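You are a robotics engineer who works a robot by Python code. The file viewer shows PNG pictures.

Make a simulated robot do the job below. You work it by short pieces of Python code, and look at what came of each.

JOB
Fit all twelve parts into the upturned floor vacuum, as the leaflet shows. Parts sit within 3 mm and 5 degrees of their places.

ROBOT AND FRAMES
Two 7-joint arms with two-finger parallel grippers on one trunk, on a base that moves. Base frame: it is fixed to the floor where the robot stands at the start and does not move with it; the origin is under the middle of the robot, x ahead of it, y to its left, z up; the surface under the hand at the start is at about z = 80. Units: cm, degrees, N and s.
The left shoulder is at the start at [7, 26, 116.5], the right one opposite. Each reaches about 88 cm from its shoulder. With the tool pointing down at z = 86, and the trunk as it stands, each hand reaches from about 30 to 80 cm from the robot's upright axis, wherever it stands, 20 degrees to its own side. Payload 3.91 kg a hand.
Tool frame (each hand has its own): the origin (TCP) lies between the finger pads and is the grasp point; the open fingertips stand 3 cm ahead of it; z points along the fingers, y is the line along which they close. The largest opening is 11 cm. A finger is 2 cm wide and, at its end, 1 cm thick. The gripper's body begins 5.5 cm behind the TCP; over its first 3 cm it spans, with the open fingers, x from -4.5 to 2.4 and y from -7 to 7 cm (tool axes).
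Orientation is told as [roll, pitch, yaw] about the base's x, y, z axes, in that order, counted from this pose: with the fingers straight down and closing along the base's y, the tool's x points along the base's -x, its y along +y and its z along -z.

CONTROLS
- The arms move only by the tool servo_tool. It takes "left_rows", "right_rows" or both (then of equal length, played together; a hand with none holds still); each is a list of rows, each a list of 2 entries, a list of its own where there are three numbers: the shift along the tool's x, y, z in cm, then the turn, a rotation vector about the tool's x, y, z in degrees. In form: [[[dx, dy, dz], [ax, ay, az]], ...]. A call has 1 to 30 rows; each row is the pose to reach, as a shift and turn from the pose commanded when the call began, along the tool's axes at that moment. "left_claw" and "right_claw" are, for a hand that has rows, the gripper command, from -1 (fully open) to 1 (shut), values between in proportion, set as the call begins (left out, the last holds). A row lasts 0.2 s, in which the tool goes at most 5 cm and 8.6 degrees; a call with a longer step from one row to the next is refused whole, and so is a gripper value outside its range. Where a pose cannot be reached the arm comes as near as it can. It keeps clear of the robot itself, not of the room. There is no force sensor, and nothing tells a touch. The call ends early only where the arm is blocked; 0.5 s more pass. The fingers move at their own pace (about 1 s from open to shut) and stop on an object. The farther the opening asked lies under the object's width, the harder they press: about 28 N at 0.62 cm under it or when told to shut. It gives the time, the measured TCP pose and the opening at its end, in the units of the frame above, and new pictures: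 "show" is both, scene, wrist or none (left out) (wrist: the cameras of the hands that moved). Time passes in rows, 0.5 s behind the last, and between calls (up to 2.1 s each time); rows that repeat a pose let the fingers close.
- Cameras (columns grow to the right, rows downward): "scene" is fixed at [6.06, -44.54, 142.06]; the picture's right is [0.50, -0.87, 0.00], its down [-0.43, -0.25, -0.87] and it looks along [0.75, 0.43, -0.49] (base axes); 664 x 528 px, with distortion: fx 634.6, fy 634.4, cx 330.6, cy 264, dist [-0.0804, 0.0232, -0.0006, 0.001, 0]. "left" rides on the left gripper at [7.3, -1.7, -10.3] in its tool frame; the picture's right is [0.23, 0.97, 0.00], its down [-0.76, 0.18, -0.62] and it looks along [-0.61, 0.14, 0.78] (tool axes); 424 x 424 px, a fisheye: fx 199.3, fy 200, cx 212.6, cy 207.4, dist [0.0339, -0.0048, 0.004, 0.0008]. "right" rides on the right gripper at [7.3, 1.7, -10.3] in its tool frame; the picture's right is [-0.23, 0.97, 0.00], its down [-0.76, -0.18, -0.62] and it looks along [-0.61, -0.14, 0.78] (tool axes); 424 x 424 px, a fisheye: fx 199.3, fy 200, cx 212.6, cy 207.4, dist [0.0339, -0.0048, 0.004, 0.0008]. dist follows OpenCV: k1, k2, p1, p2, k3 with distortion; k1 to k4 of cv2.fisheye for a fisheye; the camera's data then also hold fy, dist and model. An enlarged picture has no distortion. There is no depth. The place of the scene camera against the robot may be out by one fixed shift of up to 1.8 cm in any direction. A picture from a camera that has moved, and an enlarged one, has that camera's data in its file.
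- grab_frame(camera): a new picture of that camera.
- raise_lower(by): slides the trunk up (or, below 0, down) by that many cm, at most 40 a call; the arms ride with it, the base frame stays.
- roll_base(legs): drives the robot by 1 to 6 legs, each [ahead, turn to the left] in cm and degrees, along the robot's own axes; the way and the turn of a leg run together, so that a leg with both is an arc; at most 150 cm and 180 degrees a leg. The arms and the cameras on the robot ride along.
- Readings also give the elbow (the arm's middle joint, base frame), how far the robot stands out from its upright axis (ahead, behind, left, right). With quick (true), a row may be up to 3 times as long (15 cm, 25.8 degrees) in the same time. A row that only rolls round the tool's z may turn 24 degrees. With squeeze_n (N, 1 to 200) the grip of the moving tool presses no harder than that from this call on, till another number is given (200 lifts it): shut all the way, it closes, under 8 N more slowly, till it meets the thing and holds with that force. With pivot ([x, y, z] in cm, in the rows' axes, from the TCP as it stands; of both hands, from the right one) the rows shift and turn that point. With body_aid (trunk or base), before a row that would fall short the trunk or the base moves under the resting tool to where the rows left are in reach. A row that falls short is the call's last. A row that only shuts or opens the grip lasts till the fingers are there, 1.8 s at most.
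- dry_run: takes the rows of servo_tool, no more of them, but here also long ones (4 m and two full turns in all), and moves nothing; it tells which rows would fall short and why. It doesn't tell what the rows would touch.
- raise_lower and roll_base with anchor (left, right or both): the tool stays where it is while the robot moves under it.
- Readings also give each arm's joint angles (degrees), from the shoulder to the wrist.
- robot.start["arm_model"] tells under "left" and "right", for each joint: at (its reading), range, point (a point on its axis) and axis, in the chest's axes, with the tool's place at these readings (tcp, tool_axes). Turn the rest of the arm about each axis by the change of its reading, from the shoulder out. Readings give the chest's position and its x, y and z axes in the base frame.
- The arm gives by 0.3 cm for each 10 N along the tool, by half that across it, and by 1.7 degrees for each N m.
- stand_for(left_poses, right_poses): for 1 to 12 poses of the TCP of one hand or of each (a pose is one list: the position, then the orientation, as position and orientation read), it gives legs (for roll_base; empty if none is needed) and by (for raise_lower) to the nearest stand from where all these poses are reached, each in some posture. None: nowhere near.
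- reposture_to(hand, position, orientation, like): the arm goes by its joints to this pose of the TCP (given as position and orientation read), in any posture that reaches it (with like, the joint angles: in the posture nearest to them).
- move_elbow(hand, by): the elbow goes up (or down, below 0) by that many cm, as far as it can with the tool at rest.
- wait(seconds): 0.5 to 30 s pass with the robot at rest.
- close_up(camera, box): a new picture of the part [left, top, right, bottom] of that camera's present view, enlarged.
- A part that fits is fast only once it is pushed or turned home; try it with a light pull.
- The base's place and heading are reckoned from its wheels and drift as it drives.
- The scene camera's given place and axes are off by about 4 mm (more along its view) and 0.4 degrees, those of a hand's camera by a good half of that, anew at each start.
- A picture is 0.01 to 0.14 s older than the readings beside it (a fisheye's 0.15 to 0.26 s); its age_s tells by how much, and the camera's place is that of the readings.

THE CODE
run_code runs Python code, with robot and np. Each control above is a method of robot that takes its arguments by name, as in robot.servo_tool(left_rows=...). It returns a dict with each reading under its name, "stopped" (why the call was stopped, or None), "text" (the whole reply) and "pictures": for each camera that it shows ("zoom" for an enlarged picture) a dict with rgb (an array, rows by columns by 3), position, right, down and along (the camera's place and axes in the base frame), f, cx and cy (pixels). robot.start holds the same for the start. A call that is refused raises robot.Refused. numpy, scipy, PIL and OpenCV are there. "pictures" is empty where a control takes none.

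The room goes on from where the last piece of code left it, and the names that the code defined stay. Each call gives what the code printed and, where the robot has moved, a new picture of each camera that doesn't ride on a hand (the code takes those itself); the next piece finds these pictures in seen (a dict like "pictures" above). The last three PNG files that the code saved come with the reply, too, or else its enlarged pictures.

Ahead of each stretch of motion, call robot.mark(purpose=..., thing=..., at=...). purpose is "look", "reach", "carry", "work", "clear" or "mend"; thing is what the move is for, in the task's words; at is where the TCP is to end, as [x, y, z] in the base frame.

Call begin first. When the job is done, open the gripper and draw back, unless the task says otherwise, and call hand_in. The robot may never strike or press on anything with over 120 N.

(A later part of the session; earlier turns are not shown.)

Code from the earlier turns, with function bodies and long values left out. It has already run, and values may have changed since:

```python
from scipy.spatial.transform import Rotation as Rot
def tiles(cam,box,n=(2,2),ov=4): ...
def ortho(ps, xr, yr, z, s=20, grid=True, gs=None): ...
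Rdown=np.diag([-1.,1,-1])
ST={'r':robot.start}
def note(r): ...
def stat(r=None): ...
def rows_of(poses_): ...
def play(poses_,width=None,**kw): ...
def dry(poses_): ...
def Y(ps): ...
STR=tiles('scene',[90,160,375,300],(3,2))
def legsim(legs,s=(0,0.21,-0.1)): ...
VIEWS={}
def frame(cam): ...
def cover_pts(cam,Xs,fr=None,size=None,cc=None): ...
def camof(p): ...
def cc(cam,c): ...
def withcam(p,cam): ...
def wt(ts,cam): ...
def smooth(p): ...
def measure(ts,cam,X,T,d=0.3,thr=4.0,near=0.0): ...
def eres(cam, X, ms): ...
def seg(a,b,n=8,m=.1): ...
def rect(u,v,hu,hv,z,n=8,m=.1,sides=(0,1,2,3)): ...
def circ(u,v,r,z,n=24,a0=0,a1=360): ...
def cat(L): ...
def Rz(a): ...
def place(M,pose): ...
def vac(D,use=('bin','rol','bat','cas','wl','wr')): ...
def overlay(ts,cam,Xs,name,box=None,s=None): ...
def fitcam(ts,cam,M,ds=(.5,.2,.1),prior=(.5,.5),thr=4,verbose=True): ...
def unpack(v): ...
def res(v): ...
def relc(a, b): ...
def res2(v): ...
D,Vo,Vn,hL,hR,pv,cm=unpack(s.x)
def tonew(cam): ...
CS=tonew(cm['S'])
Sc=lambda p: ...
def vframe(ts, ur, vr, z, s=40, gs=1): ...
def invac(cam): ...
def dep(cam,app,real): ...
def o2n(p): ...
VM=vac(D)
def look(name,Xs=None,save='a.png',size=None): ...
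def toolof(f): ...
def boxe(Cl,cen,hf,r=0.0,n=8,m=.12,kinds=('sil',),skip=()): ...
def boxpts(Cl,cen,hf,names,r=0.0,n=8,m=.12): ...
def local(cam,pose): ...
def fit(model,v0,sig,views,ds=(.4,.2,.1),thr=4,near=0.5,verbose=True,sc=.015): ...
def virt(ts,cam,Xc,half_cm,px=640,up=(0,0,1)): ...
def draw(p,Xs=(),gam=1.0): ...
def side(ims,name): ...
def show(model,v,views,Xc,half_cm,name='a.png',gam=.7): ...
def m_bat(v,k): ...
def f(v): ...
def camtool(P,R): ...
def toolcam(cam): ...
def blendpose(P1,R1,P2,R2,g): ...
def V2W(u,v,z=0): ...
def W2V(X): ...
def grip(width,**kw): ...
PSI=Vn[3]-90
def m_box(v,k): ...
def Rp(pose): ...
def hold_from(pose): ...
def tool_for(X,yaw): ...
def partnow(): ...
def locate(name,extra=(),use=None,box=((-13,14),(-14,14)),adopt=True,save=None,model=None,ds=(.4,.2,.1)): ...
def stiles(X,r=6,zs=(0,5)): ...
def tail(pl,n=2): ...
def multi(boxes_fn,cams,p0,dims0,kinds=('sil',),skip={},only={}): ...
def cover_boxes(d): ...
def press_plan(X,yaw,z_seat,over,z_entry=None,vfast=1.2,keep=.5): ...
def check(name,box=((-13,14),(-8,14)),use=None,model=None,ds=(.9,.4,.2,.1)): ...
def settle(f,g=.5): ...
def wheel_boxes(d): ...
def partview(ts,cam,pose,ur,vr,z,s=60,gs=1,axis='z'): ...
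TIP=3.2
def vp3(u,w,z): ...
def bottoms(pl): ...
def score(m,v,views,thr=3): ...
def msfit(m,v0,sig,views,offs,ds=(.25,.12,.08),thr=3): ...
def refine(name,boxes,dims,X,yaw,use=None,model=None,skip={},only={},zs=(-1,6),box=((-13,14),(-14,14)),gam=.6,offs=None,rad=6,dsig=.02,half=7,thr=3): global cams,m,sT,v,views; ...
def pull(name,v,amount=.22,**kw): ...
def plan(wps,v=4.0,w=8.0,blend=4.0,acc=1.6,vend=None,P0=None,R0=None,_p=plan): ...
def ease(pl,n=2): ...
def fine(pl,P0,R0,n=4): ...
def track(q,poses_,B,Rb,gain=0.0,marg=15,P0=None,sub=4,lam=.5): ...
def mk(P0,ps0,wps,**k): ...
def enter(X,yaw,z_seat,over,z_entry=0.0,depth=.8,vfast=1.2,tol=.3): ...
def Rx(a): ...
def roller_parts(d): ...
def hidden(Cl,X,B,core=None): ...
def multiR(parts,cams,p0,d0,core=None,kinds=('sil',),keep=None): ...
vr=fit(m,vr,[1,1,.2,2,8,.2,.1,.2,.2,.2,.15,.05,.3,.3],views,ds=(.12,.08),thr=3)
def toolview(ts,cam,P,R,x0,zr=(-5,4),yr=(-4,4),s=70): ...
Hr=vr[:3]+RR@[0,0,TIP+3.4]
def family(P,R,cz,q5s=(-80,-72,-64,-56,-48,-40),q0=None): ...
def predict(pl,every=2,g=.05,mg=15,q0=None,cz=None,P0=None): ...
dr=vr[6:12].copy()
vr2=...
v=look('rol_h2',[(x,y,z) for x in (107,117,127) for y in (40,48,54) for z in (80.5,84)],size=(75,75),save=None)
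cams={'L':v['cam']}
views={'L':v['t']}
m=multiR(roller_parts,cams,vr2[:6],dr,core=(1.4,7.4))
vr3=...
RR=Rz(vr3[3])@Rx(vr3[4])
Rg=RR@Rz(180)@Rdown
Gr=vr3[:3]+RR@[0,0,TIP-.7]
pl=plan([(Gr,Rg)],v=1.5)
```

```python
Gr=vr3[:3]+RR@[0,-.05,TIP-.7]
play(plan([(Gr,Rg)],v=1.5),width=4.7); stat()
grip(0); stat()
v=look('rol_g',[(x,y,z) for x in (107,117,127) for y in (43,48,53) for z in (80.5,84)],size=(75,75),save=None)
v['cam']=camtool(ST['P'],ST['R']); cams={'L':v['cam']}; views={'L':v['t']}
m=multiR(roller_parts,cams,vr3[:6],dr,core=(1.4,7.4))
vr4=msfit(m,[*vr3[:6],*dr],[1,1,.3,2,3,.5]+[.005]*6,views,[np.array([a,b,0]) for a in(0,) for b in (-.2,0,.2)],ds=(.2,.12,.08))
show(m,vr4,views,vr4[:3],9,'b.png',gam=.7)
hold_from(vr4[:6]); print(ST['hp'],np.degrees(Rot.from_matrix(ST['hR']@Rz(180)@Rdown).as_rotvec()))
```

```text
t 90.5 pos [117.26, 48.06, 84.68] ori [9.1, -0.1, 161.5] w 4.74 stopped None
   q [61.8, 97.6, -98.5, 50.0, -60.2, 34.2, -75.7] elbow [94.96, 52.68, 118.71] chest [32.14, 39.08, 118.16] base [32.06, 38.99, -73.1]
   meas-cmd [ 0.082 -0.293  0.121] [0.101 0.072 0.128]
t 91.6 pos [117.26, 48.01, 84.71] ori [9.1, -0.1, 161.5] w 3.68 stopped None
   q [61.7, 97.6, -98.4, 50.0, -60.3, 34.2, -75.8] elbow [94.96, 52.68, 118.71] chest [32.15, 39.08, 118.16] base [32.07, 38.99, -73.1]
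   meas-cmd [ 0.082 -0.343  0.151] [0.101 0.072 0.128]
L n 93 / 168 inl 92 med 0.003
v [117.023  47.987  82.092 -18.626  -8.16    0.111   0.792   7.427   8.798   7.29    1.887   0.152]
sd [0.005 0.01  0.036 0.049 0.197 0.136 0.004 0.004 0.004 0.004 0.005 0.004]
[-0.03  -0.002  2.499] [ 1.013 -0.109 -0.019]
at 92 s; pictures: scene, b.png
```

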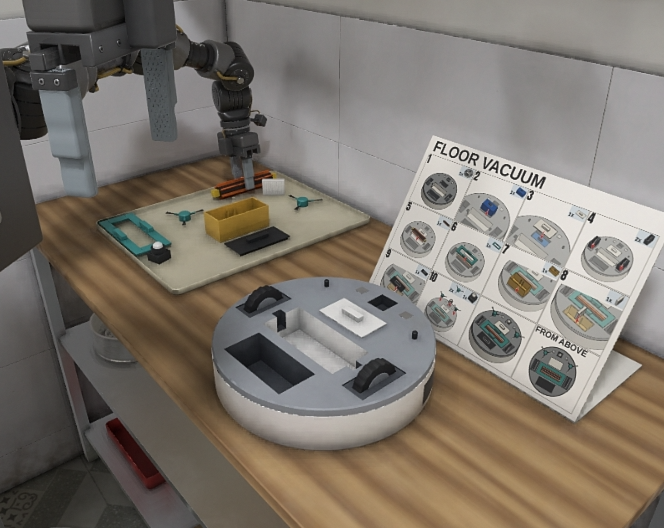

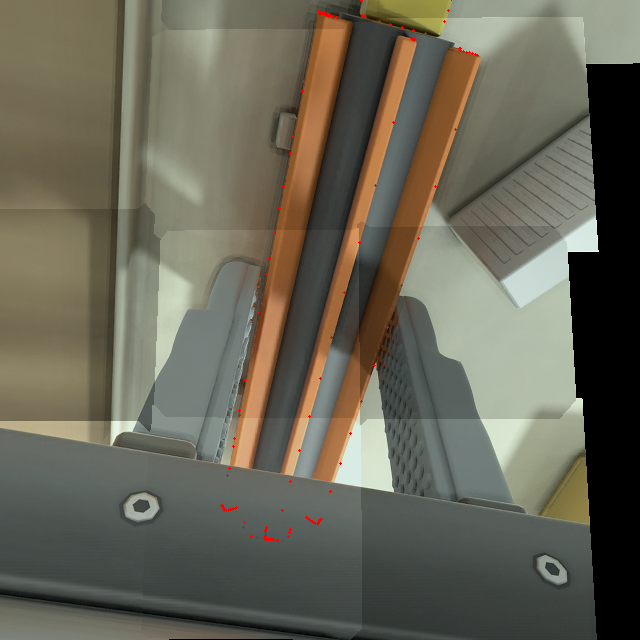

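```python
XR=V2W(D[3],0,0)
for up in (7.5,9):
    P1=ST['P']+[0,0,up]
    Hh,Rh=tool_for(V2W(D[3],0,2.3),PSI)
    pl=ease(plan([(np.array([103,35,91.]),Y(-180)),(np.array([88,22,92.]),Y(-150)),(V2W(0,14,8.3),Y(-120)),(V2W(D[3],1,8),Rh),(Hh,None,1.0)],blend=5,P0=P1))
    print(up); predict(pl,every=2,cz=118.16+up)
```

```text
7.5
0 [116.  48.  92.] [ 64. 100. -99.  56. -59.  31. -72.] elb ex 72.4 z 126.7 clr 17.6 e 0.00
2 [112.  43.  92.] [ 70. 104. -98.  78. -61.  15. -52.] elb ex 70.3 z 127.5 clr 18.8 e 0.02
4 [106.  38.  91.] [ 72. 103. -96.  95. -65.   3. -29.] elb ex 70.7 z 127.1 clr 18.7 e 0.02
6 [100.  32.  91.] [ 74.  99. -95. 107. -70.  -4.  -3.] elb ex 72.6 z 126.2 clr 17.7 e 0.02
8 [94. 27. 92.] [ 75.  92. -93. 118. -74.  -8.  26.] elb ex 75.2 z 125.1 clr 16.7 e 0.02
10 [88. 22. 92.] [ 77.  82. -92. 125. -79. -10.  56.] elb ex 78.2 z 123.7 clr 16.0 e 0.01
12 [82. 17. 93.] [ 82.  70. -94. 130. -83.  -9.  85.] elb ex 80.6 z 123.3 clr 15.3 e 0.03
14 [76. 12. 95.] [ 88.  56. -98. 130. -83.  -7. 111.] elb ex 81.2 z 124.6 clr 13.9 e 0.01
16 [73.  9. 95.] [  92.   49. -101.  127.  -81.   -5.  106.] elb ex 80.7 z 125.9 clr 13.0 e 0.00
18 [73.  7. 95.] [  94.   47. -105.  125.  -79.   -5.   90.] elb ex 80.4 z 126.8 clr 12.3 e 0.00
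20 [72.  6. 95.] [  96.   45. -107.  123.  -77.   -4.   74.] elb ex 80.0 z 127.6 clr 11.8 e 0.00
22 [72.  5. 95.] [  97.   43. -109.  121.  -75.   -4.   58.] elb ex 79.7 z 128.3 clr 11.4 e 0.00
24 [71.  4. 95.] [  98.   41. -111.  119.  -73.   -3.   42.] elb ex 79.3 z 128.8 clr 11.2 e 0.00
26 [71.  3. 95.] [  99.   39. -112.  117.  -71.   -2.   25.] elb ex 78.8 z 129.3 clr 11.1 e 0.00
28 [70.  2. 95.] [  99.   37. -114.  115.  -70.   -1.    9.] elb ex 78.4 z 129.7 clr 11.1 e 0.00
30 [70.  1. 95.] [ 100.   35. -114.  113.  -69.    0.   -7.] elb ex 77.9 z 130.0 clr 11.3 e 0.00
32 [69. -0. 95.] [ 100.   33. -115.  111.  -68.    2.  -24.] elb ex 77.4 z 130.2 clr 11.5 e 0.00
34 [69. -2. 95.] [ 101.   31. -116.  108.  -67.    3.  -40.] elb ex 76.8 z 130.6 clr 11.8 e 0.00
36 [68. -3. 94.] [  99.   29. -118.  105.  -65.    3.  -50.] elb ex 76.2 z 129.8 clr 12.7 e 0.00
38 [68. -3. 92.] [  97.   28. -118.  103.  -64.    2.  -51.] elb ex 76.0 z 128.7 clr 13.5 e 0.00
40 [68. -3. 92.] [  97.   28. -118.  102.  -64.    2.  -51.] elb ex 75.9 z 128.6 clr 13.7 e 0.00
40 [68. -3. 92.] [  97.   28. -118.  102.  -64.    2.  -51.] elb ex 75.9 z 128.6 clr 13.7 e 0.00
9
0 [116.  48.  93.] [ 64.  99. -99.  56. -59.  31. -72.] elb ex 72.4 z 128.2 clr 16.7 e 0.00
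2 [112.  43.  93.] [ 70. 104. -99.  77. -59.  15. -52.] elb ex 70.4 z 128.9 clr 18.0 e 0.02
4 [106.  38.  92.] [ 72. 103. -99.  94. -62.   3. -29.] elb ex 71.0 z 128.3 clr 17.8 e 0.02
6 [100.  32.  91.] [ 74.  98. -98. 106. -67.  -4.  -4.] elb ex 72.9 z 127.4 clr 16.7 e 0.02
8 [94. 27. 92.] [ 75.  91. -96. 117. -71.  -9.  25.] elb ex 75.4 z 126.3 clr 15.6 e 0.02
10 [88. 22. 92.] [ 77.  82. -95. 124. -76. -12.  54.] elb ex 78.3 z 125.0 clr 14.9 e 0.01
12 [82. 17. 93.] [ 81.  69. -95. 128. -81. -11.  83.] elb ex 80.6 z 124.3 clr 14.5 e 0.01
14 [76. 12. 95.] [ 85.  56. -97. 129. -83.  -9. 110.] elb ex 81.2 z 124.8 clr 13.7 e 0.01
16 [73.  9. 95.] [  89.   49. -100.  126.  -81.   -7.  105.] elb ex 80.6 z 126.0 clr 12.9 e 0.00
18 [73.  7. 95.] [  91.   47. -104.  124.  -79.   -7.   89.] elb ex 80.4 z 126.9 clr 12.2 e 0.00
20 [72.  6. 95.] [  93.   45. -106.  122.  -77.   -6.   73.] elb ex 80.1 z 127.7 clr 11.7 e 0.00
22 [72.  5. 95.] [  94.   43. -109.  120.  -75.   -6.   57.] elb ex 79.7 z 128.3 clr 11.3 e 0.00
24 [71.  4. 95.] [  95.   41. -110.  118.  -73.   -5.   41.] elb ex 79.3 z 128.9 clr 11.1 e 0.00
26 [71.  3. 95.] [  96.   39. -112.  116.  -71.   -4.   24.] elb ex 78.9 z 129.4 clr 11.0 e 0.00
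28 [70.  2. 95.] [  97.   37. -113.  114.  -70.   -3.    8.] elb ex 78.5 z 129.8 clr 11.0 e 0.00
30 [70.  1. 95.] [  97.   35. -114.  112.  -69.   -2.   -8.] elb ex 78.0 z 130.1 clr 11.1 e 0.00
32 [69. -0. 95.] [  98.   33. -115.  109.  -68.   -0.  -24.] elb ex 77.4 z 130.4 clr 11.3 e 0.00
34 [69. -2. 95.] [  98.   31. -116.  107.  -67.    1.  -41.] elb ex 76.8 z 130.7 clr 11.6 e 0.00
36 [68. -3. 94.] [  97.   29. -117.  103.  -65.    1.  -51.] elb ex 76.2 z 129.9 clr 12.6 e 0.00
38 [68. -3. 92.] [  95.   28. -118.  101.  -64.    0.  -52.] elb ex 76.0 z 128.9 clr 13.4 e 0.00
40 [68. -3. 92.] [  95.   28. -118.  101.  -64.    0.  -52.] elb ex 75.9 z 128.7 clr 13.6 e 0.00
40 [68. -3. 92.] [  95.   28. -118.  101.  -64.    0.  -52.] elb ex 75.9 z 128.7 clr 13.6 e 0.00
at 92 s; pictures: none, as the robot has not moved
```

```python
OBS={}
def obs_v(name,u,w,hu,hw,top): OBS[name]=('box',V2W(u,w)[:2],Vn[3],hu,hw,Vn[2]+top)
OBS['vac']=('cyl',Vn[:2],0,15.9,0,Vn[2]+.3)
obs_v('tyreL',D[12],12,3.2,1,2.65); obs_v('tyreR',D[12],-12,3.2,1,2.65); obs_v('covh',D[6],0,.6,1.8,1.2); obs_v('postL',8.8,9.35,.4,.4,1.2); obs_v('postR',8.8,-9.35,.4,.4,1.2)
OBS['bin']=('box',np.array([100.1,36.6]),-19,6.2,3,85.3); OBS['filter']=('box',np.array([119.2,41]),-57.7,2.7,.8,84.1)
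OBS['caster']=('box',np.array([81.2,41.5]),0,1.8,1.8,84.3); OBS['lid']=('box',np.array([97.2,29]),-19,6.2,3,82.1)
def clearance(pl,pts,skip=(),P0=None,R0=None,margin=.7):
    """lowest height of the tool-frame points over each obstacle along the path"""
    fp=fine(pl,ST['P'] if P0 is None else P0,ST['R'] if R0 is None else R0); X=np.vstack([p+pts@r.T for p,r in fp]); out={}
    for k,(kind,c,a,hu,hw,top) in OBS.items():
        if k in skip: continue
        d=(X[:,:2]-c)@Rz(a)[:2,:2]
        ins=np.hypot(*d.T)<hu+margin if kind=='cyl' else (np.abs(d[:,0])<hu+margin)&(np.abs(d[:,1])<hw+margin)
        if ins.any(): out[k]=round(float((X[ins,2]-top).min()),1)
    print('clear',out)
def partpts(hx,hy,z): return np.array([ST['hp']+ST['hR']@[x,y,z] for x in np.linspace(-hx,hx,13) for y in np.linspace(-hy,hy,5)])
robot.mark(purpose='carry',thing='roller brush',at=V2W(D[3],0,.5).tolist())
r=note(robot.raise_lower(by=8.5)); ST['P']=ST['P']+[0,0,8.5]; stat()
Hh,Rh=tool_for(V2W(D[3],0,2.3),PSI+180)
pl=ease(plan([(np.array([103,35,92.]),Y(-178)),(np.array([90,24,92.5]),Y(-155)),(V2W(3,20,8.0),Y(-130)),(V2W(D[3],.6,8),Rh),(Hh,None,1.0)],blend=3))
predict(pl,every=3); clearance(pl,partpts(8.8,1.5,-1.9)); dry(pl+plan([(Hh-[0,0,4.8],None)],P0=Hh,R0=Rh))
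```

```text
t 93.2 pos [117.33, 48.15, 93.13] ori [9.1, -0.1, 161.5] w 3.68 stopped None
   q [63.8, 97.4, -99.3, 49.2, -61.6, 33.6, -77.0] elbow [94.9, 52.74, 127.03] chest [32.17, 39.11, 126.55] base [32.07, 38.99, -73.1]
   meas-cmd [ 0.152 -0.203  0.071] [0.101 0.072 0.128]
0 [116.  48.  93.] [  66.  100. -100.   55.  -61.   30.  -73.] elb ex 72.3 z 127.4 clr 17.2 e 0.00
3 [109.  40.  92.] [ 74. 105. -98.  87. -64.   8. -40.] elb ex 70.1 z 128.0 clr 18.8 e 0.02
6 [100.  32.  92.] [ 76.  99. -97. 108. -70.  -4.  -2.] elb ex 72.6 z 126.9 clr 17.3 e 0.02
9 [91. 25. 93.] [ 78.  87. -95. 122. -76.  -9.  40.] elb ex 76.7 z 125.3 clr 15.5 e 0.01
12 [82. 17. 94.] [ 83.  70. -95. 131. -83.  -9.  86.] elb ex 80.6 z 124.3 clr 14.4 e 0.01
15 [74.  8. 95.] [  89.   50. -100.  124.  -82.   -7.  116.] elb ex 80.8 z 125.5 clr 13.3 e 0.01
18 [69. -2. 95.] [  92.   32. -103.  106.  -78.   -3.  128.] elb ex 77.2 z 126.8 clr 14.1 e 0.01
21 [68. -3. 92.] [  90.   29. -107.  101.  -74.   -4.  128.] elb ex 76.3 z 125.8 clr 15.4 e 0.00
23 [68. -3. 92.] [  91.   29. -109.  101.  -73.   -4.  128.] elb ex 76.2 z 126.0 clr 15.3 e 0.00
clear {'vac': 0.1, 'tyreL': 0.5, 'bin': 2.3, 'filter': 3.9, 'lid': 5.6}
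28 rows: every row is in reach
at 93 s; pictures: scene
```

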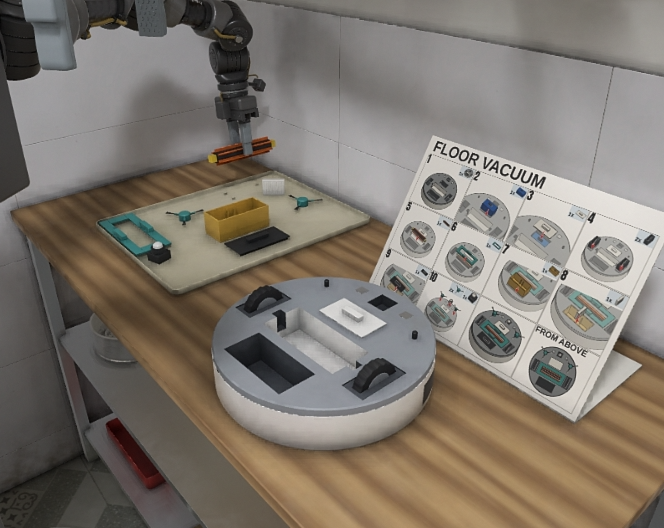

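```python
Hh,Rh=tool_for(V2W(D[3],0,1.6),PSI+180)
pl=ease(plan([(np.array([103,35,92.]),Y(-178)),(np.array([90,24,92.5]),Y(-155)),(V2W(3,20,8.7),Y(-130)),(V2W(D[3],0,8.5),Rh),(Hh,None,1.5)],blend=2.5))
predict(pl,every=0); clearance(pl,partpts(8.8,1.5,-1.9),skip=('vac',)); t=robot.dry_run(left_rows=rows_of(pl+plan([(Hh-[0,0,4.2],None)],P0=Hh,R0=Rh)))['text']; print(len(pl),t)
assert 'every row' in t
play(pl); stat()
v=locate('rol_p',box=((-13,14),(-12,12)),use=('bin','rol','cas'))
sT=stiles(XR,9,(-1,4)); cams={'L':v['cam'],'S':CS}; views={'L':v['t'],'S':sT}
m=multiR(roller_parts,cams,partnow(),dr,core=(1.4,7.4))
vp=msfit(m,[*partnow(),*dr],[.5,.5,.5,1,2,1]+[.005]*6,views,[np.zeros(3)],ds=(.15,.1,.06))
print('in vac',W2V(vp[:3]),'target',D[3],'yaw',(vp[3]-PSI)%360-180,'tilt',vp[4:6],'in tool',ST['R'].T@(vp[:3]-ST['P']))
side([draw(virt(views[k],cams[k],vp[:3],10),[m(vp,k)[1],place(VM,Vn)[0]],.7) for k in views],'a.png')
```

```text
15 [75.  8. 96.] [  90.   50. -101.  124.  -82.   -6.  116.] elb ex 80.8 z 126.2 clr 12.6 e 0.01
23 [68. -3. 91.] [  90.   29. -109.  101.  -72.   -4.  127.] elb ex 76.1 z 125.6 clr 15.7 e 0.00
clear {'tyreL': 1.1, 'bin': 2.3, 'filter': 3.9, 'lid': 5.5}
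24 every row is in reach
t 98.3 pos [68.0, -3.33, 91.39] ori [1.2, 0.1, -107.1] w 3.68 stopped None
   q [94.7, 27.6, -116.1, 101.5, -66.6, -1.4, 129.0] elbow [83.16, 11.04, 127.65] chest [32.12, 39.24, 126.15] base [32.06, 38.99, -73.1]
   meas-cmd [ 0.026 -0.159  0.201] [-0.064 -0.176 -0.062]
n 83 of 96 med 0.0032 c [-0.049  0.367 -0.129 -0.078 -0.179 -0.061]
vision-cmd [-0.027 -0.191  0.318] [ 0.065 -0.183  0.065]
L n 96 / 169 inl 72 med 0.018
S n 173 / 192 inl 172 med 0.003
v [67.974 -3.368 88.891 73.009 -0.014  0.035  0.786  7.424  8.79   7.269  1.888  0.146]
sd [0.004 0.003 0.004 0.025 0.098 0.027 0.002 0.004 0.004 0.003 0.002 0.003]
in vac [-1.745 -0.163  1.8  ] target -1.7600001115639154 yaw 0.02908693291453801 tilt [-0.014  0.035] in tool [-0.009 -0.026  2.617]
at 98 s; pictures: scene, a.png
```

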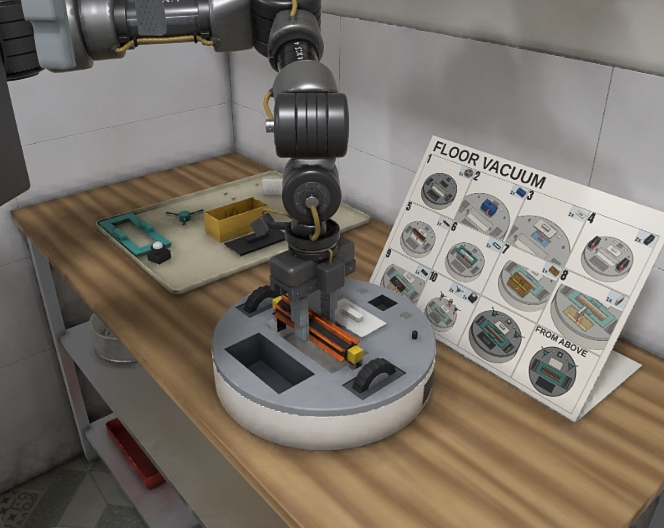

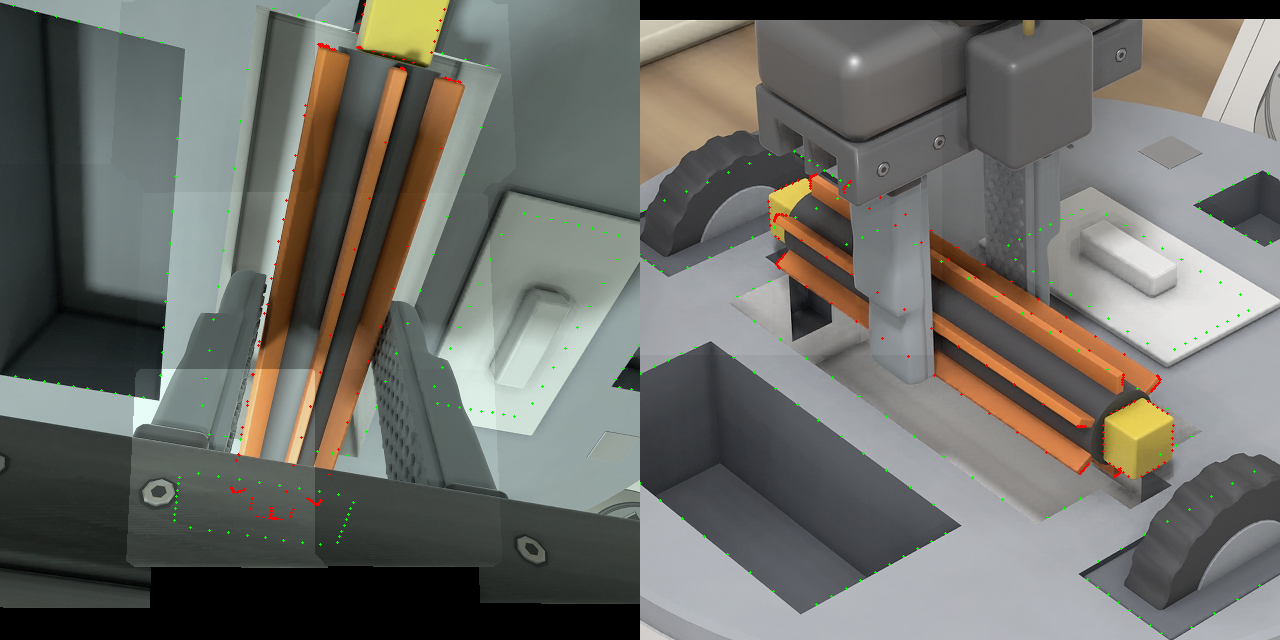

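```python
ST['P']=ST['P']-[0,0,.11]
hold_from(vp)
robot.mark(purpose='work',thing='roller brush',at=V2W(D[3],0,.5).tolist())
ok=enter(XR,PSI+180,-2.02,.6,z_entry=.78,depth=.75)
v=check('rol_in',use=('bin','rol','cas'),box=((-13,14),(-12,12)))
sT1=stiles(XR,9,(-3,2))
side([draw(virt(v['t'],v['cam'],XR,10),[],gam=.7),draw(virt(sT1,CS,XR,10),[],gam=.7)],'b.png')
```

```text
t 99.7 pos [68.08, -3.16, 89.46] ori [1.1, 0.1, -107.2] w 3.68 stopped None
   q [92.6, 27.4, -116.5, 100.4, -65.4, -3.0, 128.1] elbow [83.33, 10.86, 126.42] chest [32.11, 39.22, 126.15] base [32.06, 38.99, -73.1]
   meas-cmd [ 0.099  0.043 -0.168] [-0.137  0.1   -0.198]
t 101.2 pos [68.09, -3.11, 87.44] ori [1.4, 0.1, -107.0] w 3.68 stopped None
   q [90.1, 26.8, -116.9, 98.1, -64.2, -4.5, 126.6] elbow [82.85, 10.59, 124.87] chest [31.96, 39.28, 126.12] base [32.06, 38.99, -73.1]
   meas-cmd [0.109 0.093 0.462] [-0.224 -0.187  0.001]
n 70 of 96 med 0.0042 c [-0.073  0.296 -0.567  0.049 -0.147 -0.087]
vision-cmd [-0.043  0.115  0.634] [-0.061 -0.166  0.022]
part by hand [-1.827  0.097 -1.986] cmd [-1.76  0.   -2.62]
at 101 s; pictures: scene, b.png
```

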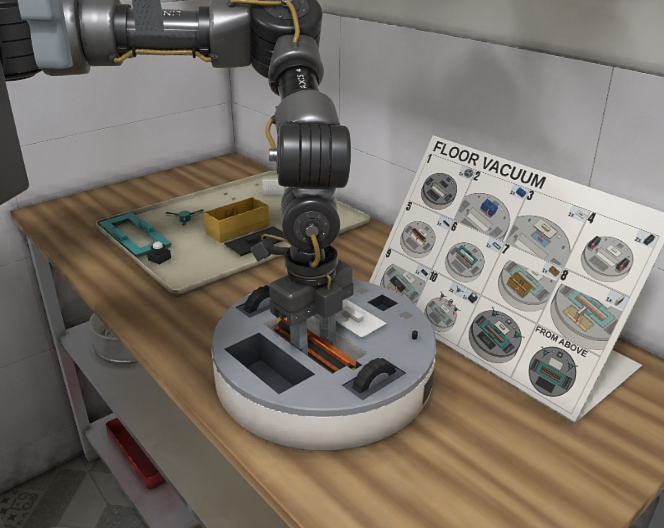

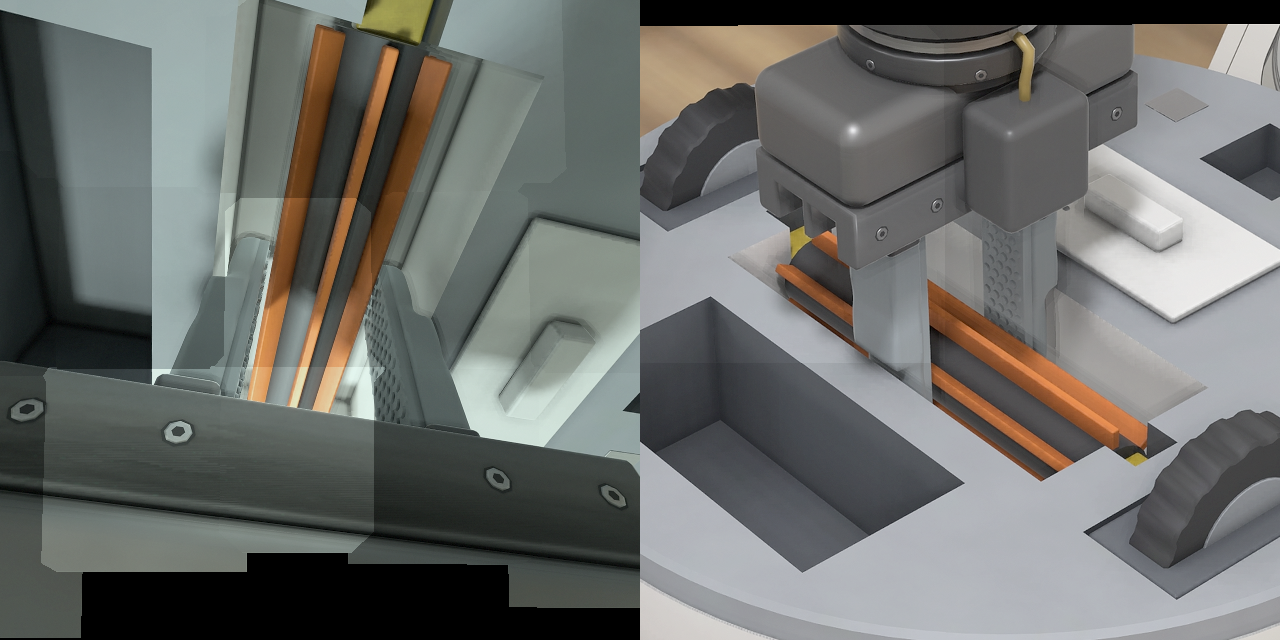

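```python
v=pull('rol_pull',v,use=('bin','rol','cas'),box=((-13,14),(-12,12)))
cv=VIEWS['cov_h']
ortho(wt(cv['t'],cv['cam']),(77,95),(41,65),81.1,s=40,gs=1).save('a.png')
draw(virt(STR,CS,[86,53,81],9,900),gam=.7).save('b.png')
```

```text
t 102.2 pos [68.08, -3.18, 87.67] ori [1.2, 0.1, -107.1] w 3.68 stopped None
   q [90.2, 26.6, -117.5, 98.3, -63.6, -4.6, 126.8] elbow [83.0, 10.58, 124.98] chest [32.07, 39.18, 126.54] base [32.06, 38.98, -73.1]
   meas-cmd [ 0.099  0.023 -0.161] [-0.166  0.004 -0.098]
n 70 of 96 med 0.0041 c [-0.078 -0.126  0.055  0.03  -0.003 -0.03 ]
vision-cmd [-0.071  0.065 -0.118] [-0.031 -0.019 -0.022]
part by hand [-1.846  0.04  -1.885] cmd [-1.76   0.    -1.766]
at 102 s; pictures: scene, a.png, b.png
```

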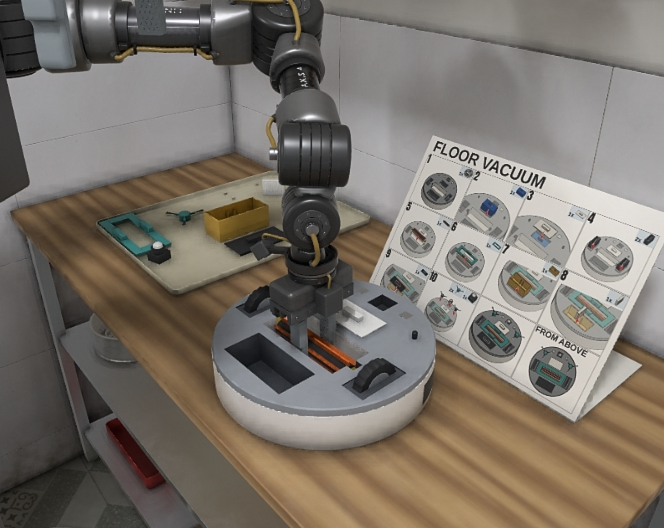

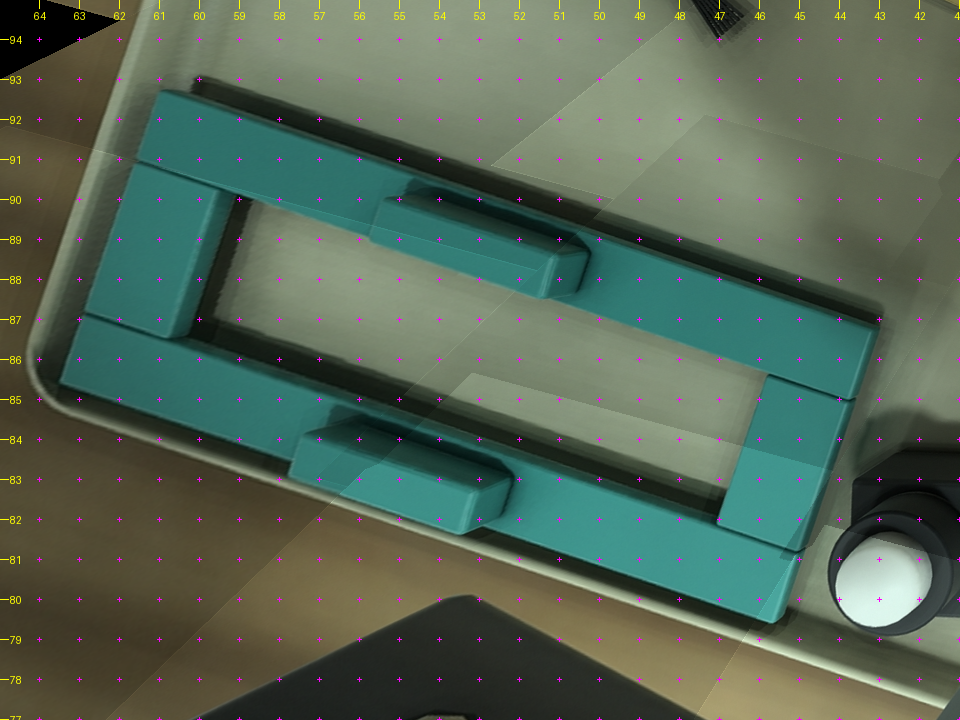

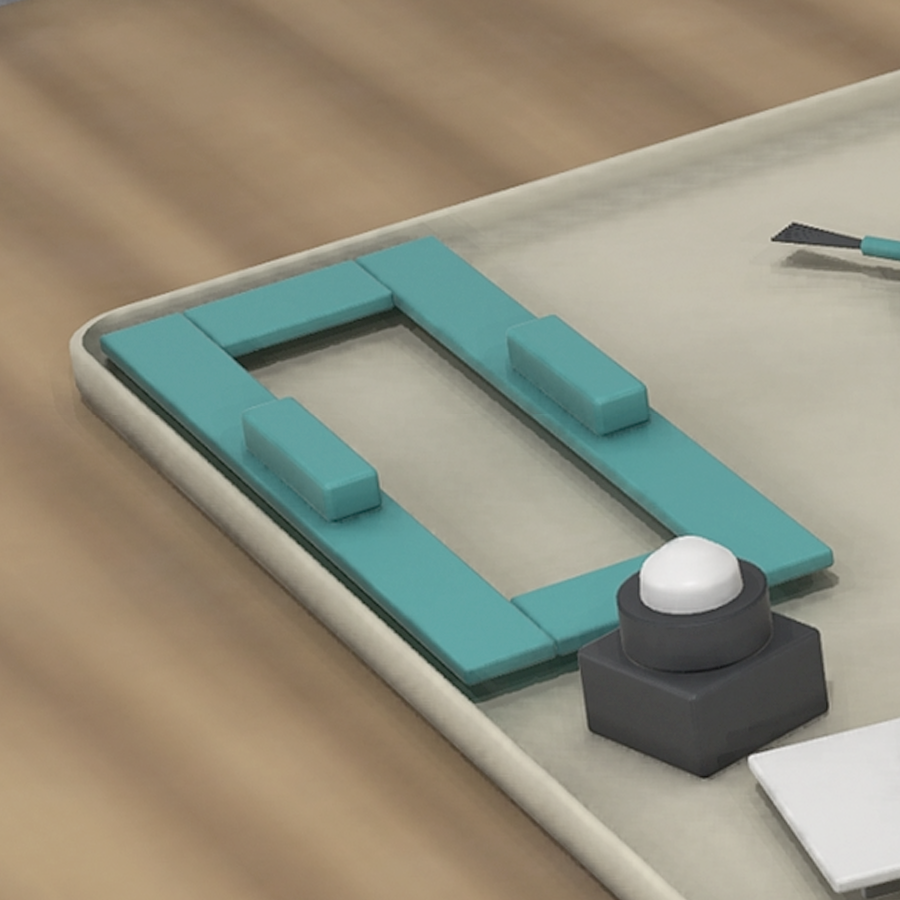

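```python
I3=np.eye(3)
def guard_parts(d):
    # hx, hy, top z, thickness, window hx, window hy, tab y, tab hx, tab hy, tab h
    z=d[2]-d[3]/2; t=d[3]/2
    B=[((0,s*(d[1]+d[5])/2,z),(d[0],(d[1]-d[5])/2,t),.06,12,I3) for s in(1,-1)]
    B+=[((s*(d[0]+d[4])/2,0,z),((d[0]-d[4])/2,d[5],t),.06,6,I3) for s in(1,-1)]
    B+=[((0,s*d[6],d[2]+d[9]/2),(d[7],d[8],d[9]/2),.1,5,I3) for s in(1,-1)]
    return B
cams={'L':cv['cam'],'S':CS}; views={'L':cv['t'],'S':STR}
dg0=[9.2,3.9,.85,.35,7.0,2.0,3.0,2.2,.6,.85]; p0=[86.1,53.2,80.25,-108.6]
m=multiR(guard_parts,cams,p0,dg0)
vg=msfit(m,[*p0,*dg0,0,0],[1,1,.01,2,.2,.2,.2,.1,.3,.2,.2,.2,.1,.2,.3,.3],views,[np.array([a,b,0]) for a in(-.2,.2) for b in (-.2,.2)],ds=(.3,.2,.12,.08))
show(m,vg,views,vg[:3]+[0,0,1],10,gam=.7)
side([partview(cv['t'],cv['cam'],vg[:4],(-11,11),(-6,6),vg[6],s=40),partview(STR,m(vg,'S')[0],vg[:4],(-11,11),(-6,6),vg[6],s=40)],'b.png')
```

```text
L n 246 / 249 inl 232 med 0.007
S n 219 / 243 inl 200 med 0.005
v [  86.11    53.239   80.25  -108.707    9.369    3.881    0.963    0.392    7.219    2.008    2.949    2.179    0.579    0.894   -0.072   -0.026]
sd [0.003 0.011 0.01  0.014 0.005 0.002 0.014 0.004 0.006 0.003 0.003 0.006 0.003 0.006 0.008 0.007]
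at 102 s; pictures: a.png, b.png
```

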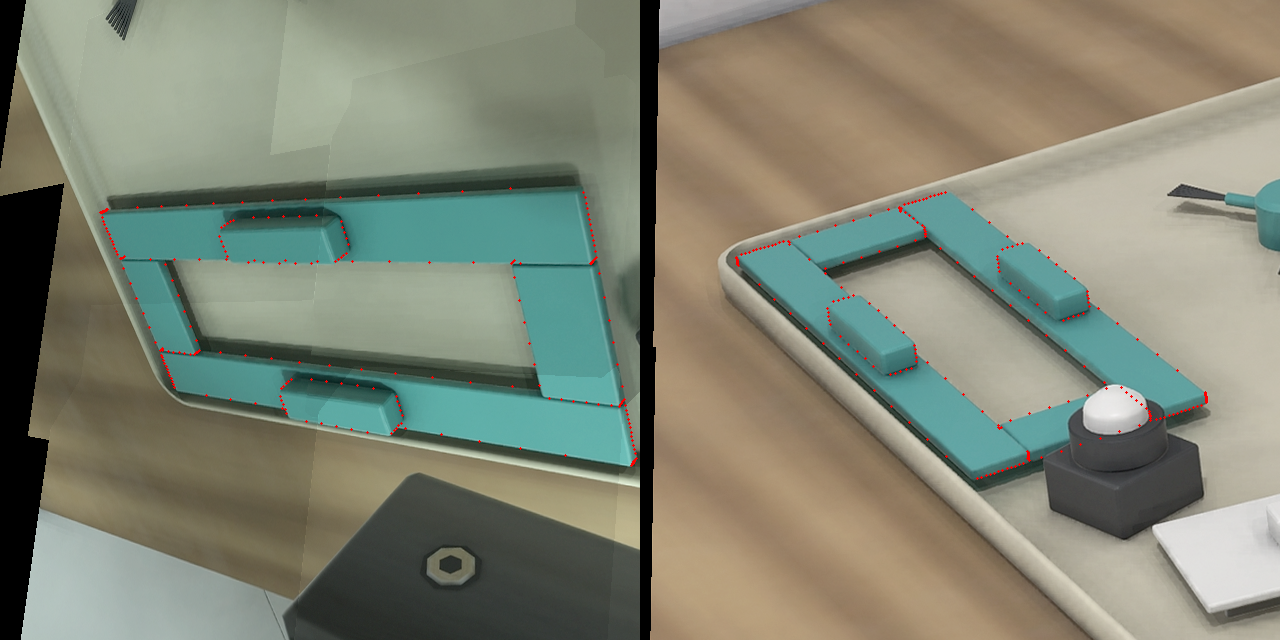

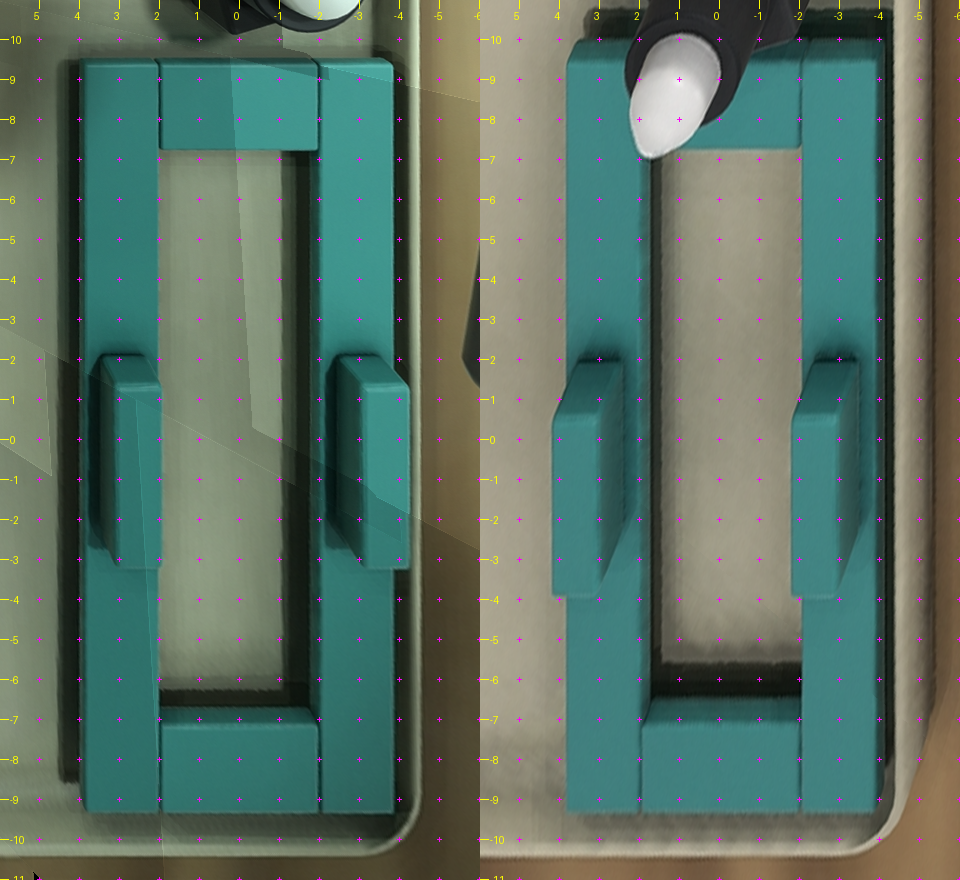

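```python
dg=vg[4:14].copy()
robot.mark(purpose='clear',thing='roller brush',at=(ST['P']+[0,0,5]).tolist())
grip(4.2); stat()
Hg=np.array([vg[0],vg[1],88.3]); Gg=np.array([vg[0],vg[1],vg[2]+dg[2]+TIP+.2])
pl=ease(plan([(ST['P']+[0,0,4.2],None,2.5),(V2W(3,9,6.6),None),(np.array([87,23,91.]),None),(np.array([90,40,90.]),None),(Hg,Y(vg[3]))],blend=4))
predict(pl+plan([(Gg,None)],P0=Hg,R0=Y(vg[3])),every=2)
fing=lambda w:np.array([[x,s*y,TIP] for x in(-1,1) for s in(1,-1) for y in (w/2,w/2+1.05)])
clearance(pl,fing(4.2),skip=('vac',)); dry(pl)
print([tuple(W2V(p-[0,0,TIP]).round(1).tolist()) for p,_ in pl[:6]])
```

```text
t 102.8 pos [67.97, -3.03, 87.72] ori [0.8, 0.5, -107.1] w 4.19 stopped None
   q [90.1, 26.7, -117.4, 98.0, -63.6, -4.0, 126.5] elbow [82.87, 10.56, 125.11] chest [32.02, 39.2, 126.55] base [32.06, 38.99, -73.1]
   meas-cmd [-0.011  0.173 -0.111] [ 0.334  0.269 -0.096]
0 [68. -3. 89.] [  91.   27. -117.   99.  -65.   -3.  127.] elb ex 75.3 z 126.0 clr 15.9 e 0.00
2 [70. -1. 93.] [  96.   32. -116.  106.  -67.   -2.  128.] elb ex 77.1 z 128.7 clr 12.7 e 0.01
4 [75.  5. 93.] [  98.   44. -118.  115.  -68.   -5.  125.] elb ex 79.8 z 129.4 clr 10.4 e 0.02
6 [80. 11. 93.] [  99.   55. -121.  122.  -68.   -9.  120.] elb ex 81.0 z 128.8 clr 10.2 e 0.02
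8 [84. 17. 92.] [ 100.   68. -124.  126.  -68.  -12.  111.] elb ex 80.6 z 127.7 clr 11.4 e 0.02
10 [87. 24. 91.] [ 101.   82. -126.  128.  -70.  -15.   99.] elb ex 78.0 z 126.3 clr 14.0 e 0.02
12 [89. 32. 90.] [ 102.   97. -125.  130.  -73.  -17.   87.] elb ex 72.9 z 124.3 clr 18.8 e 0.02
14 [90. 39. 90.] [ 100.  113. -121.  130.  -75.  -18.   72.] elb ex 65.7 z 123.0 clr 25.2 e 0.01
16 [88. 47. 89.] [  95.  126. -119.  130.  -72.  -19.   57.] elb ex 57.8 z 123.2 clr 31.8 e 0.01
18 [86. 52. 88.] [  93.  137. -120.  129.  -69.  -19.   44.] elb ex 51.2 z 123.6 clr 37.7 e 0.00
20 [86. 53. 88.] [  92.  138. -120.  128.  -68.  -19.   42.] elb ex 50.4 z 124.0 clr 38.3 e 0.00
22 [86. 53. 87.] [  93.  137. -123.  127.  -66.  -20.   41.] elb ex 50.6 z 123.6 clr 38.3 e 0.00
24 [86. 53. 85.] [  96.  137. -129.  124.  -63.  -22.   37.] elb ex 50.8 z 121.8 clr 38.7 e 0.00
24 [86. 53. 85.] [  96.  137. -129.  124.  -63.  -22.   37.] elb ex 50.8 z 121.8 clr 38.7 e 0.00
clear {'tyreL': 0.0, 'bin': 1.8, 'lid': 5.0}
22 rows: every row is in reach
[(-1.8, -0.0, -1.4), (-1.7, 0.2, 0.9), (-0.2, 2.9, 2.3), (1.5, 6.2, 2.9), (3.0, 9.7, 3.1), (4.2, 13.3, 2.9)]
at 103 s; pictures: scene
```

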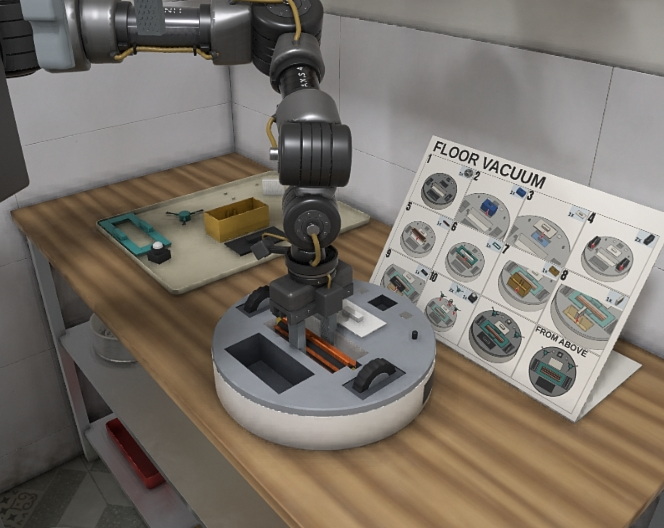

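```python
Hg=np.array([vg[0],vg[1],89.5])
robot.mark(purpose='reach',thing='brush guard',at=Gg.tolist())
pl=ease(plan([(ST['P']+[0,0,4.6],None,2.5),(V2W(4.5,8,7.3),None),(np.array([87,23,91.5]),None),(np.array([90,40,90.]),None),(Hg,Y(vg[3]))],blend=4))
predict(pl,every=0); clearance(pl,fing(4.2),skip=('vac',))
play(pl); stat()
v=look('gd_h',[(x,y,z) for x in (77,88,102) for y in (38,52,66) for z in (80.5,82)],size=(75,75)); print(len(v['t']))
settle(v['fr'],.5); v['cam']=camtool(ST['P'],ST['R'])
cams={'L':v['cam']}; views={'L':v['t']}
m=multiR(guard_parts,cams,vg[:4],dg)
vg2=msfit(m,[*vg[:4],*dg],[1,1,.2,2]+[.01,.01,.001]+[.01]*7,views,[np.array([a,b,0]) for a in(-.25,0,.25) for b in (-.25,0,.25)],ds=(.2,.12,.08))
show(m,vg2,views,vg2[:3]+[0,0,1],11,'b.png',gam=.7)
SVr=tiles('scene',[205,270,445,425],(3,2))
vframe(wt(SVr,CS),(-8,4),(-11,11),-1.2,s=40).save('c.png')
```

```text
5 [78.  6. 94.] [ 100.   49. -120.  116.  -68.   -4.  121.] elb ex 80.5 z 129.7 clr 9.7 e 0.02
21 [86. 53. 90.] [  91.  138. -118.  130.  -69.  -17.   43.] elb ex 50.3 z 124.9 clr 38.1 e 0.00
clear {'tyreL': 0.9, 'postL': 2.5, 'bin': 1.9, 'lid': 5.1}
t 107.6 pos [86.25, 53.33, 89.34] ori [-0.2, -0.3, -109.0] w 4.19 stopped None
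   q [86.1, 136.1, -119.4, 129.2, -62.4, -16.9, 42.3] elbow [78.54, 72.61, 126.67] chest [31.97, 39.26, 126.69] base [32.06, 38.99, -73.1]
   meas-cmd [ 0.14   0.091 -0.16 ] [-0.219  0.286 -0.294]
16
est-cmd [-0.021  0.147 -0.131] [-0.243  0.28  -0.193]
L n 231 / 264 inl 208 med 0.006
v [  86.267   53.213   80.337 -108.656    9.381    3.88     0.963    0.387    7.205    2.017    2.95     2.159    0.569    0.895]
sd [0.002 0.007 0.016 0.018 0.008 0.006 0.001 0.008 0.008 0.003 0.004 0.005 0.004 0.01 ]
at 108 s; pictures: scene, a.png, b.png, c.png
```

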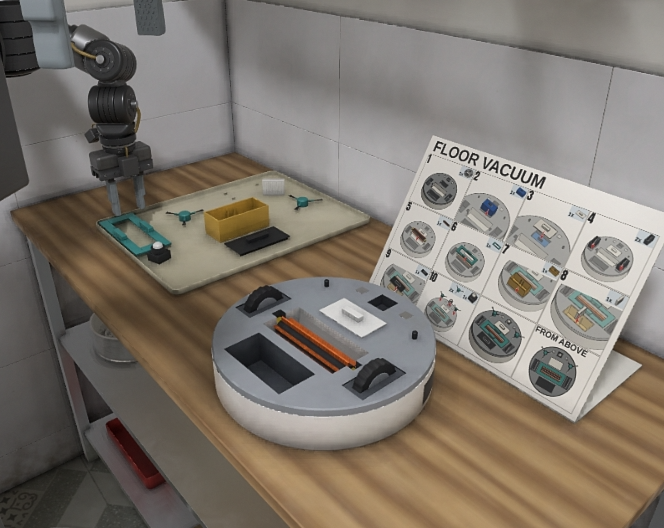

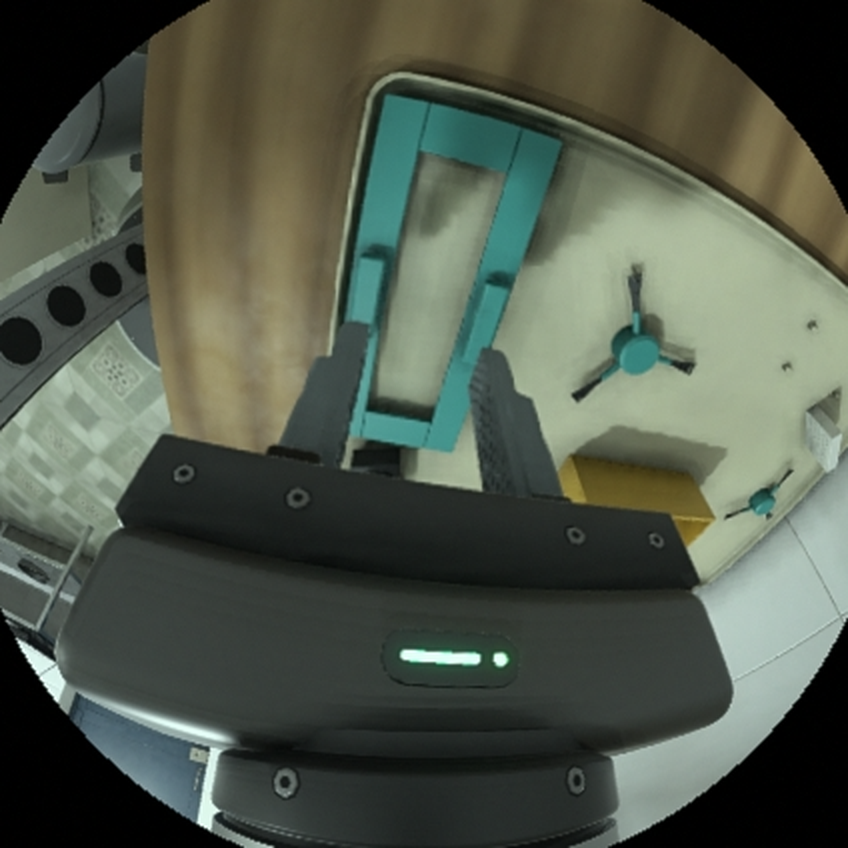

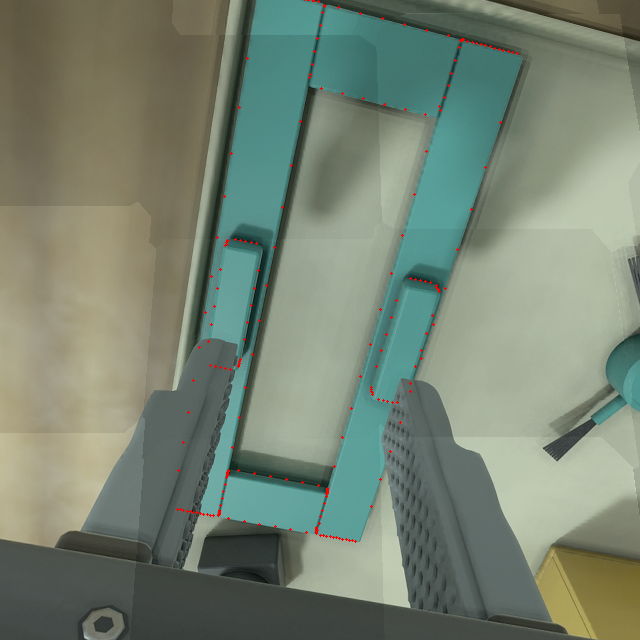

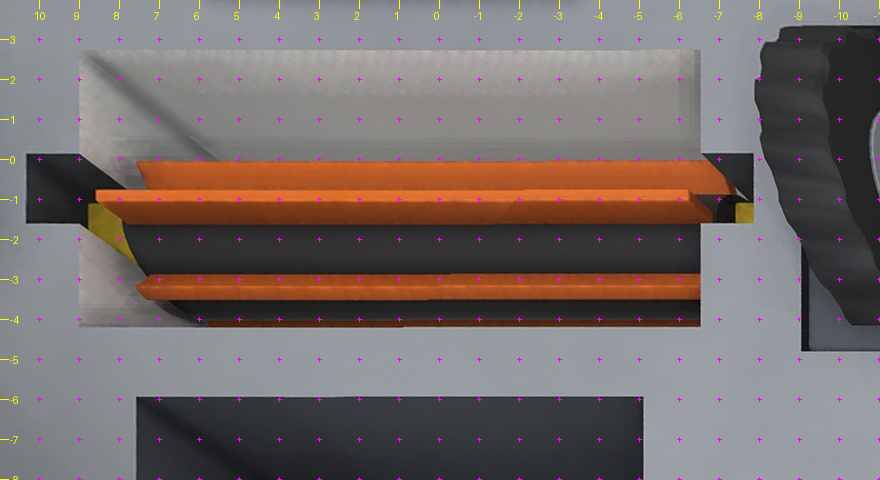

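```python
p0=np.r_[V2W(D[3],0,-2.0),PSI+180,0,0]
def abovecut(k,X): return X[:,2]>0.5
m=multiR(roller_parts,{'S':CS},p0,dr,core=(1.4,7.4),keep=abovecut)
vq=fit(m,[*p0,*dr],[.3,.3,.01,1,3,.01]+[.002]*6,{'S':SVr},ds=(.15,.08),thr=3); print('roller in vac',W2V(vq[:3]),'yaw',vq[3]-PSI-180,'roll',vq[4])
G=np.array([vg2[0],vg2[1],vg2[2]+dg[2]+TIP+.17]); ps=vg2[3]
robot.mark(purpose='reach',thing='brush guard',at=G.tolist())
play(plan([(G,Y(ps))],v=1.0),width=8.3); stat()
grip(0); stat()
hold_from(vg2[:4]); hz=ST['hp'][2]
XG=V2W(D[3],0,0.7); H,Rh=tool_for(XG,PSI)
pl=ease(plan([(G+[0,0,5.5],None,2.5),(np.array([90,40,91.]),None),(np.array([87,26,92.5]),None),(vp3(2,14,3.6),None),(vp3(D[3],0,3.4),Rh),(H,None,1.2)],blend=2.5))
predict(pl,every=3); clearance(pl,partpts(9.4,3.9,0)); print(robot.dry_run(left_rows=rows_of(pl+[(H-[0,0,1.5],Rh)]))['text'])
```

```text
S n 87 / 118 inl 86 med 0.003
v [67.967 -3.135 85.087 72.993  0.049  0.003  0.785  7.434  8.798  7.283  1.89   0.147]
sd [0.013 0.009 0.01  0.034 0.151 0.01  0.002 0.002 0.002 0.002 0.002 0.002]
roller in vac [-1.82   0.058 -2.004] yaw 0.01361725703236516 roll 0.04852850677709823
t 109.2 pos [86.56, 53.13, 84.6] ori [-0.2, -0.3, -108.8] w 8.26 stopped None
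   q [92.7, 134.7, -130.0, 122.9, -57.5, -20.9, 37.0] elbow [79.29, 72.14, 123.23] chest [32.0, 39.24, 126.69] base [32.06, 38.99, -73.1]
   meas-cmd [ 0.293 -0.083 -0.071] [-0.22   0.286 -0.144]
t 110.4 pos [86.52, 53.09, 84.59] ori [0.2, 0.2, -108.9] w 7.0 stopped None
   q [92.7, 134.6, -130.3, 123.2, -57.4, -21.7, 37.3] elbow [79.16, 72.13, 123.74] chest [31.98, 39.23, 126.69] base [32.06, 38.99, -73.1]
   meas-cmd [ 0.253 -0.123 -0.081] [ 0.125 -0.254 -0.244]
0 [86. 53. 86.] [  91.  134. -128.  125.  -58.  -21.   39.] elb ex 52.3 z 124.5 clr 36.4 e 0.00
3 [88. 48. 91.] [  84.  126. -115.  131.  -65.  -17.   56.] elb ex 58.0 z 127.4 clr 30.0 e 0.01
6 [89. 36. 91.] [  86.  106. -110.  131.  -70.  -15.   77.] elb ex 69.2 z 126.2 clr 20.5 e 0.01
9 [86. 25. 93.] [  88.   85. -107.  131.  -75.  -12.   98.] elb ex 77.2 z 125.6 clr 15.0 e 0.01
12 [80. 15. 94.] [  91.   65. -107.  130.  -78.  -10.  118.] elb ex 80.9 z 126.2 clr 12.6 e 0.01
15 [74.  6. 95.] [  94.   46. -107.  119.  -76.   -5.  127.] elb ex 80.0 z 127.6 clr 11.8 e 0.01
18 [68. -3. 94.] [  94.   30. -108.  103.  -73.   -1.  128.] elb ex 76.4 z 127.8 clr 13.9 e 0.01
21 [68. -3. 92.] [  92.   29. -110.  101.  -71.   -2.  127.] elb ex 76.1 z 126.7 clr 14.8 e 0.00
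22 [68. -3. 92.] [  92.   29. -111.  101.  -70.   -2.  127.] elb ex 76.1 z 126.8 clr 14.8 e 0.00
clear {'vac': 0.4, 'tyreL': -0.1, 'covh': 2.3, 'bin': 1.6, 'caster': -0.1, 'lid': 4.6}
every row is in reach
at 110 s; pictures: scene
```

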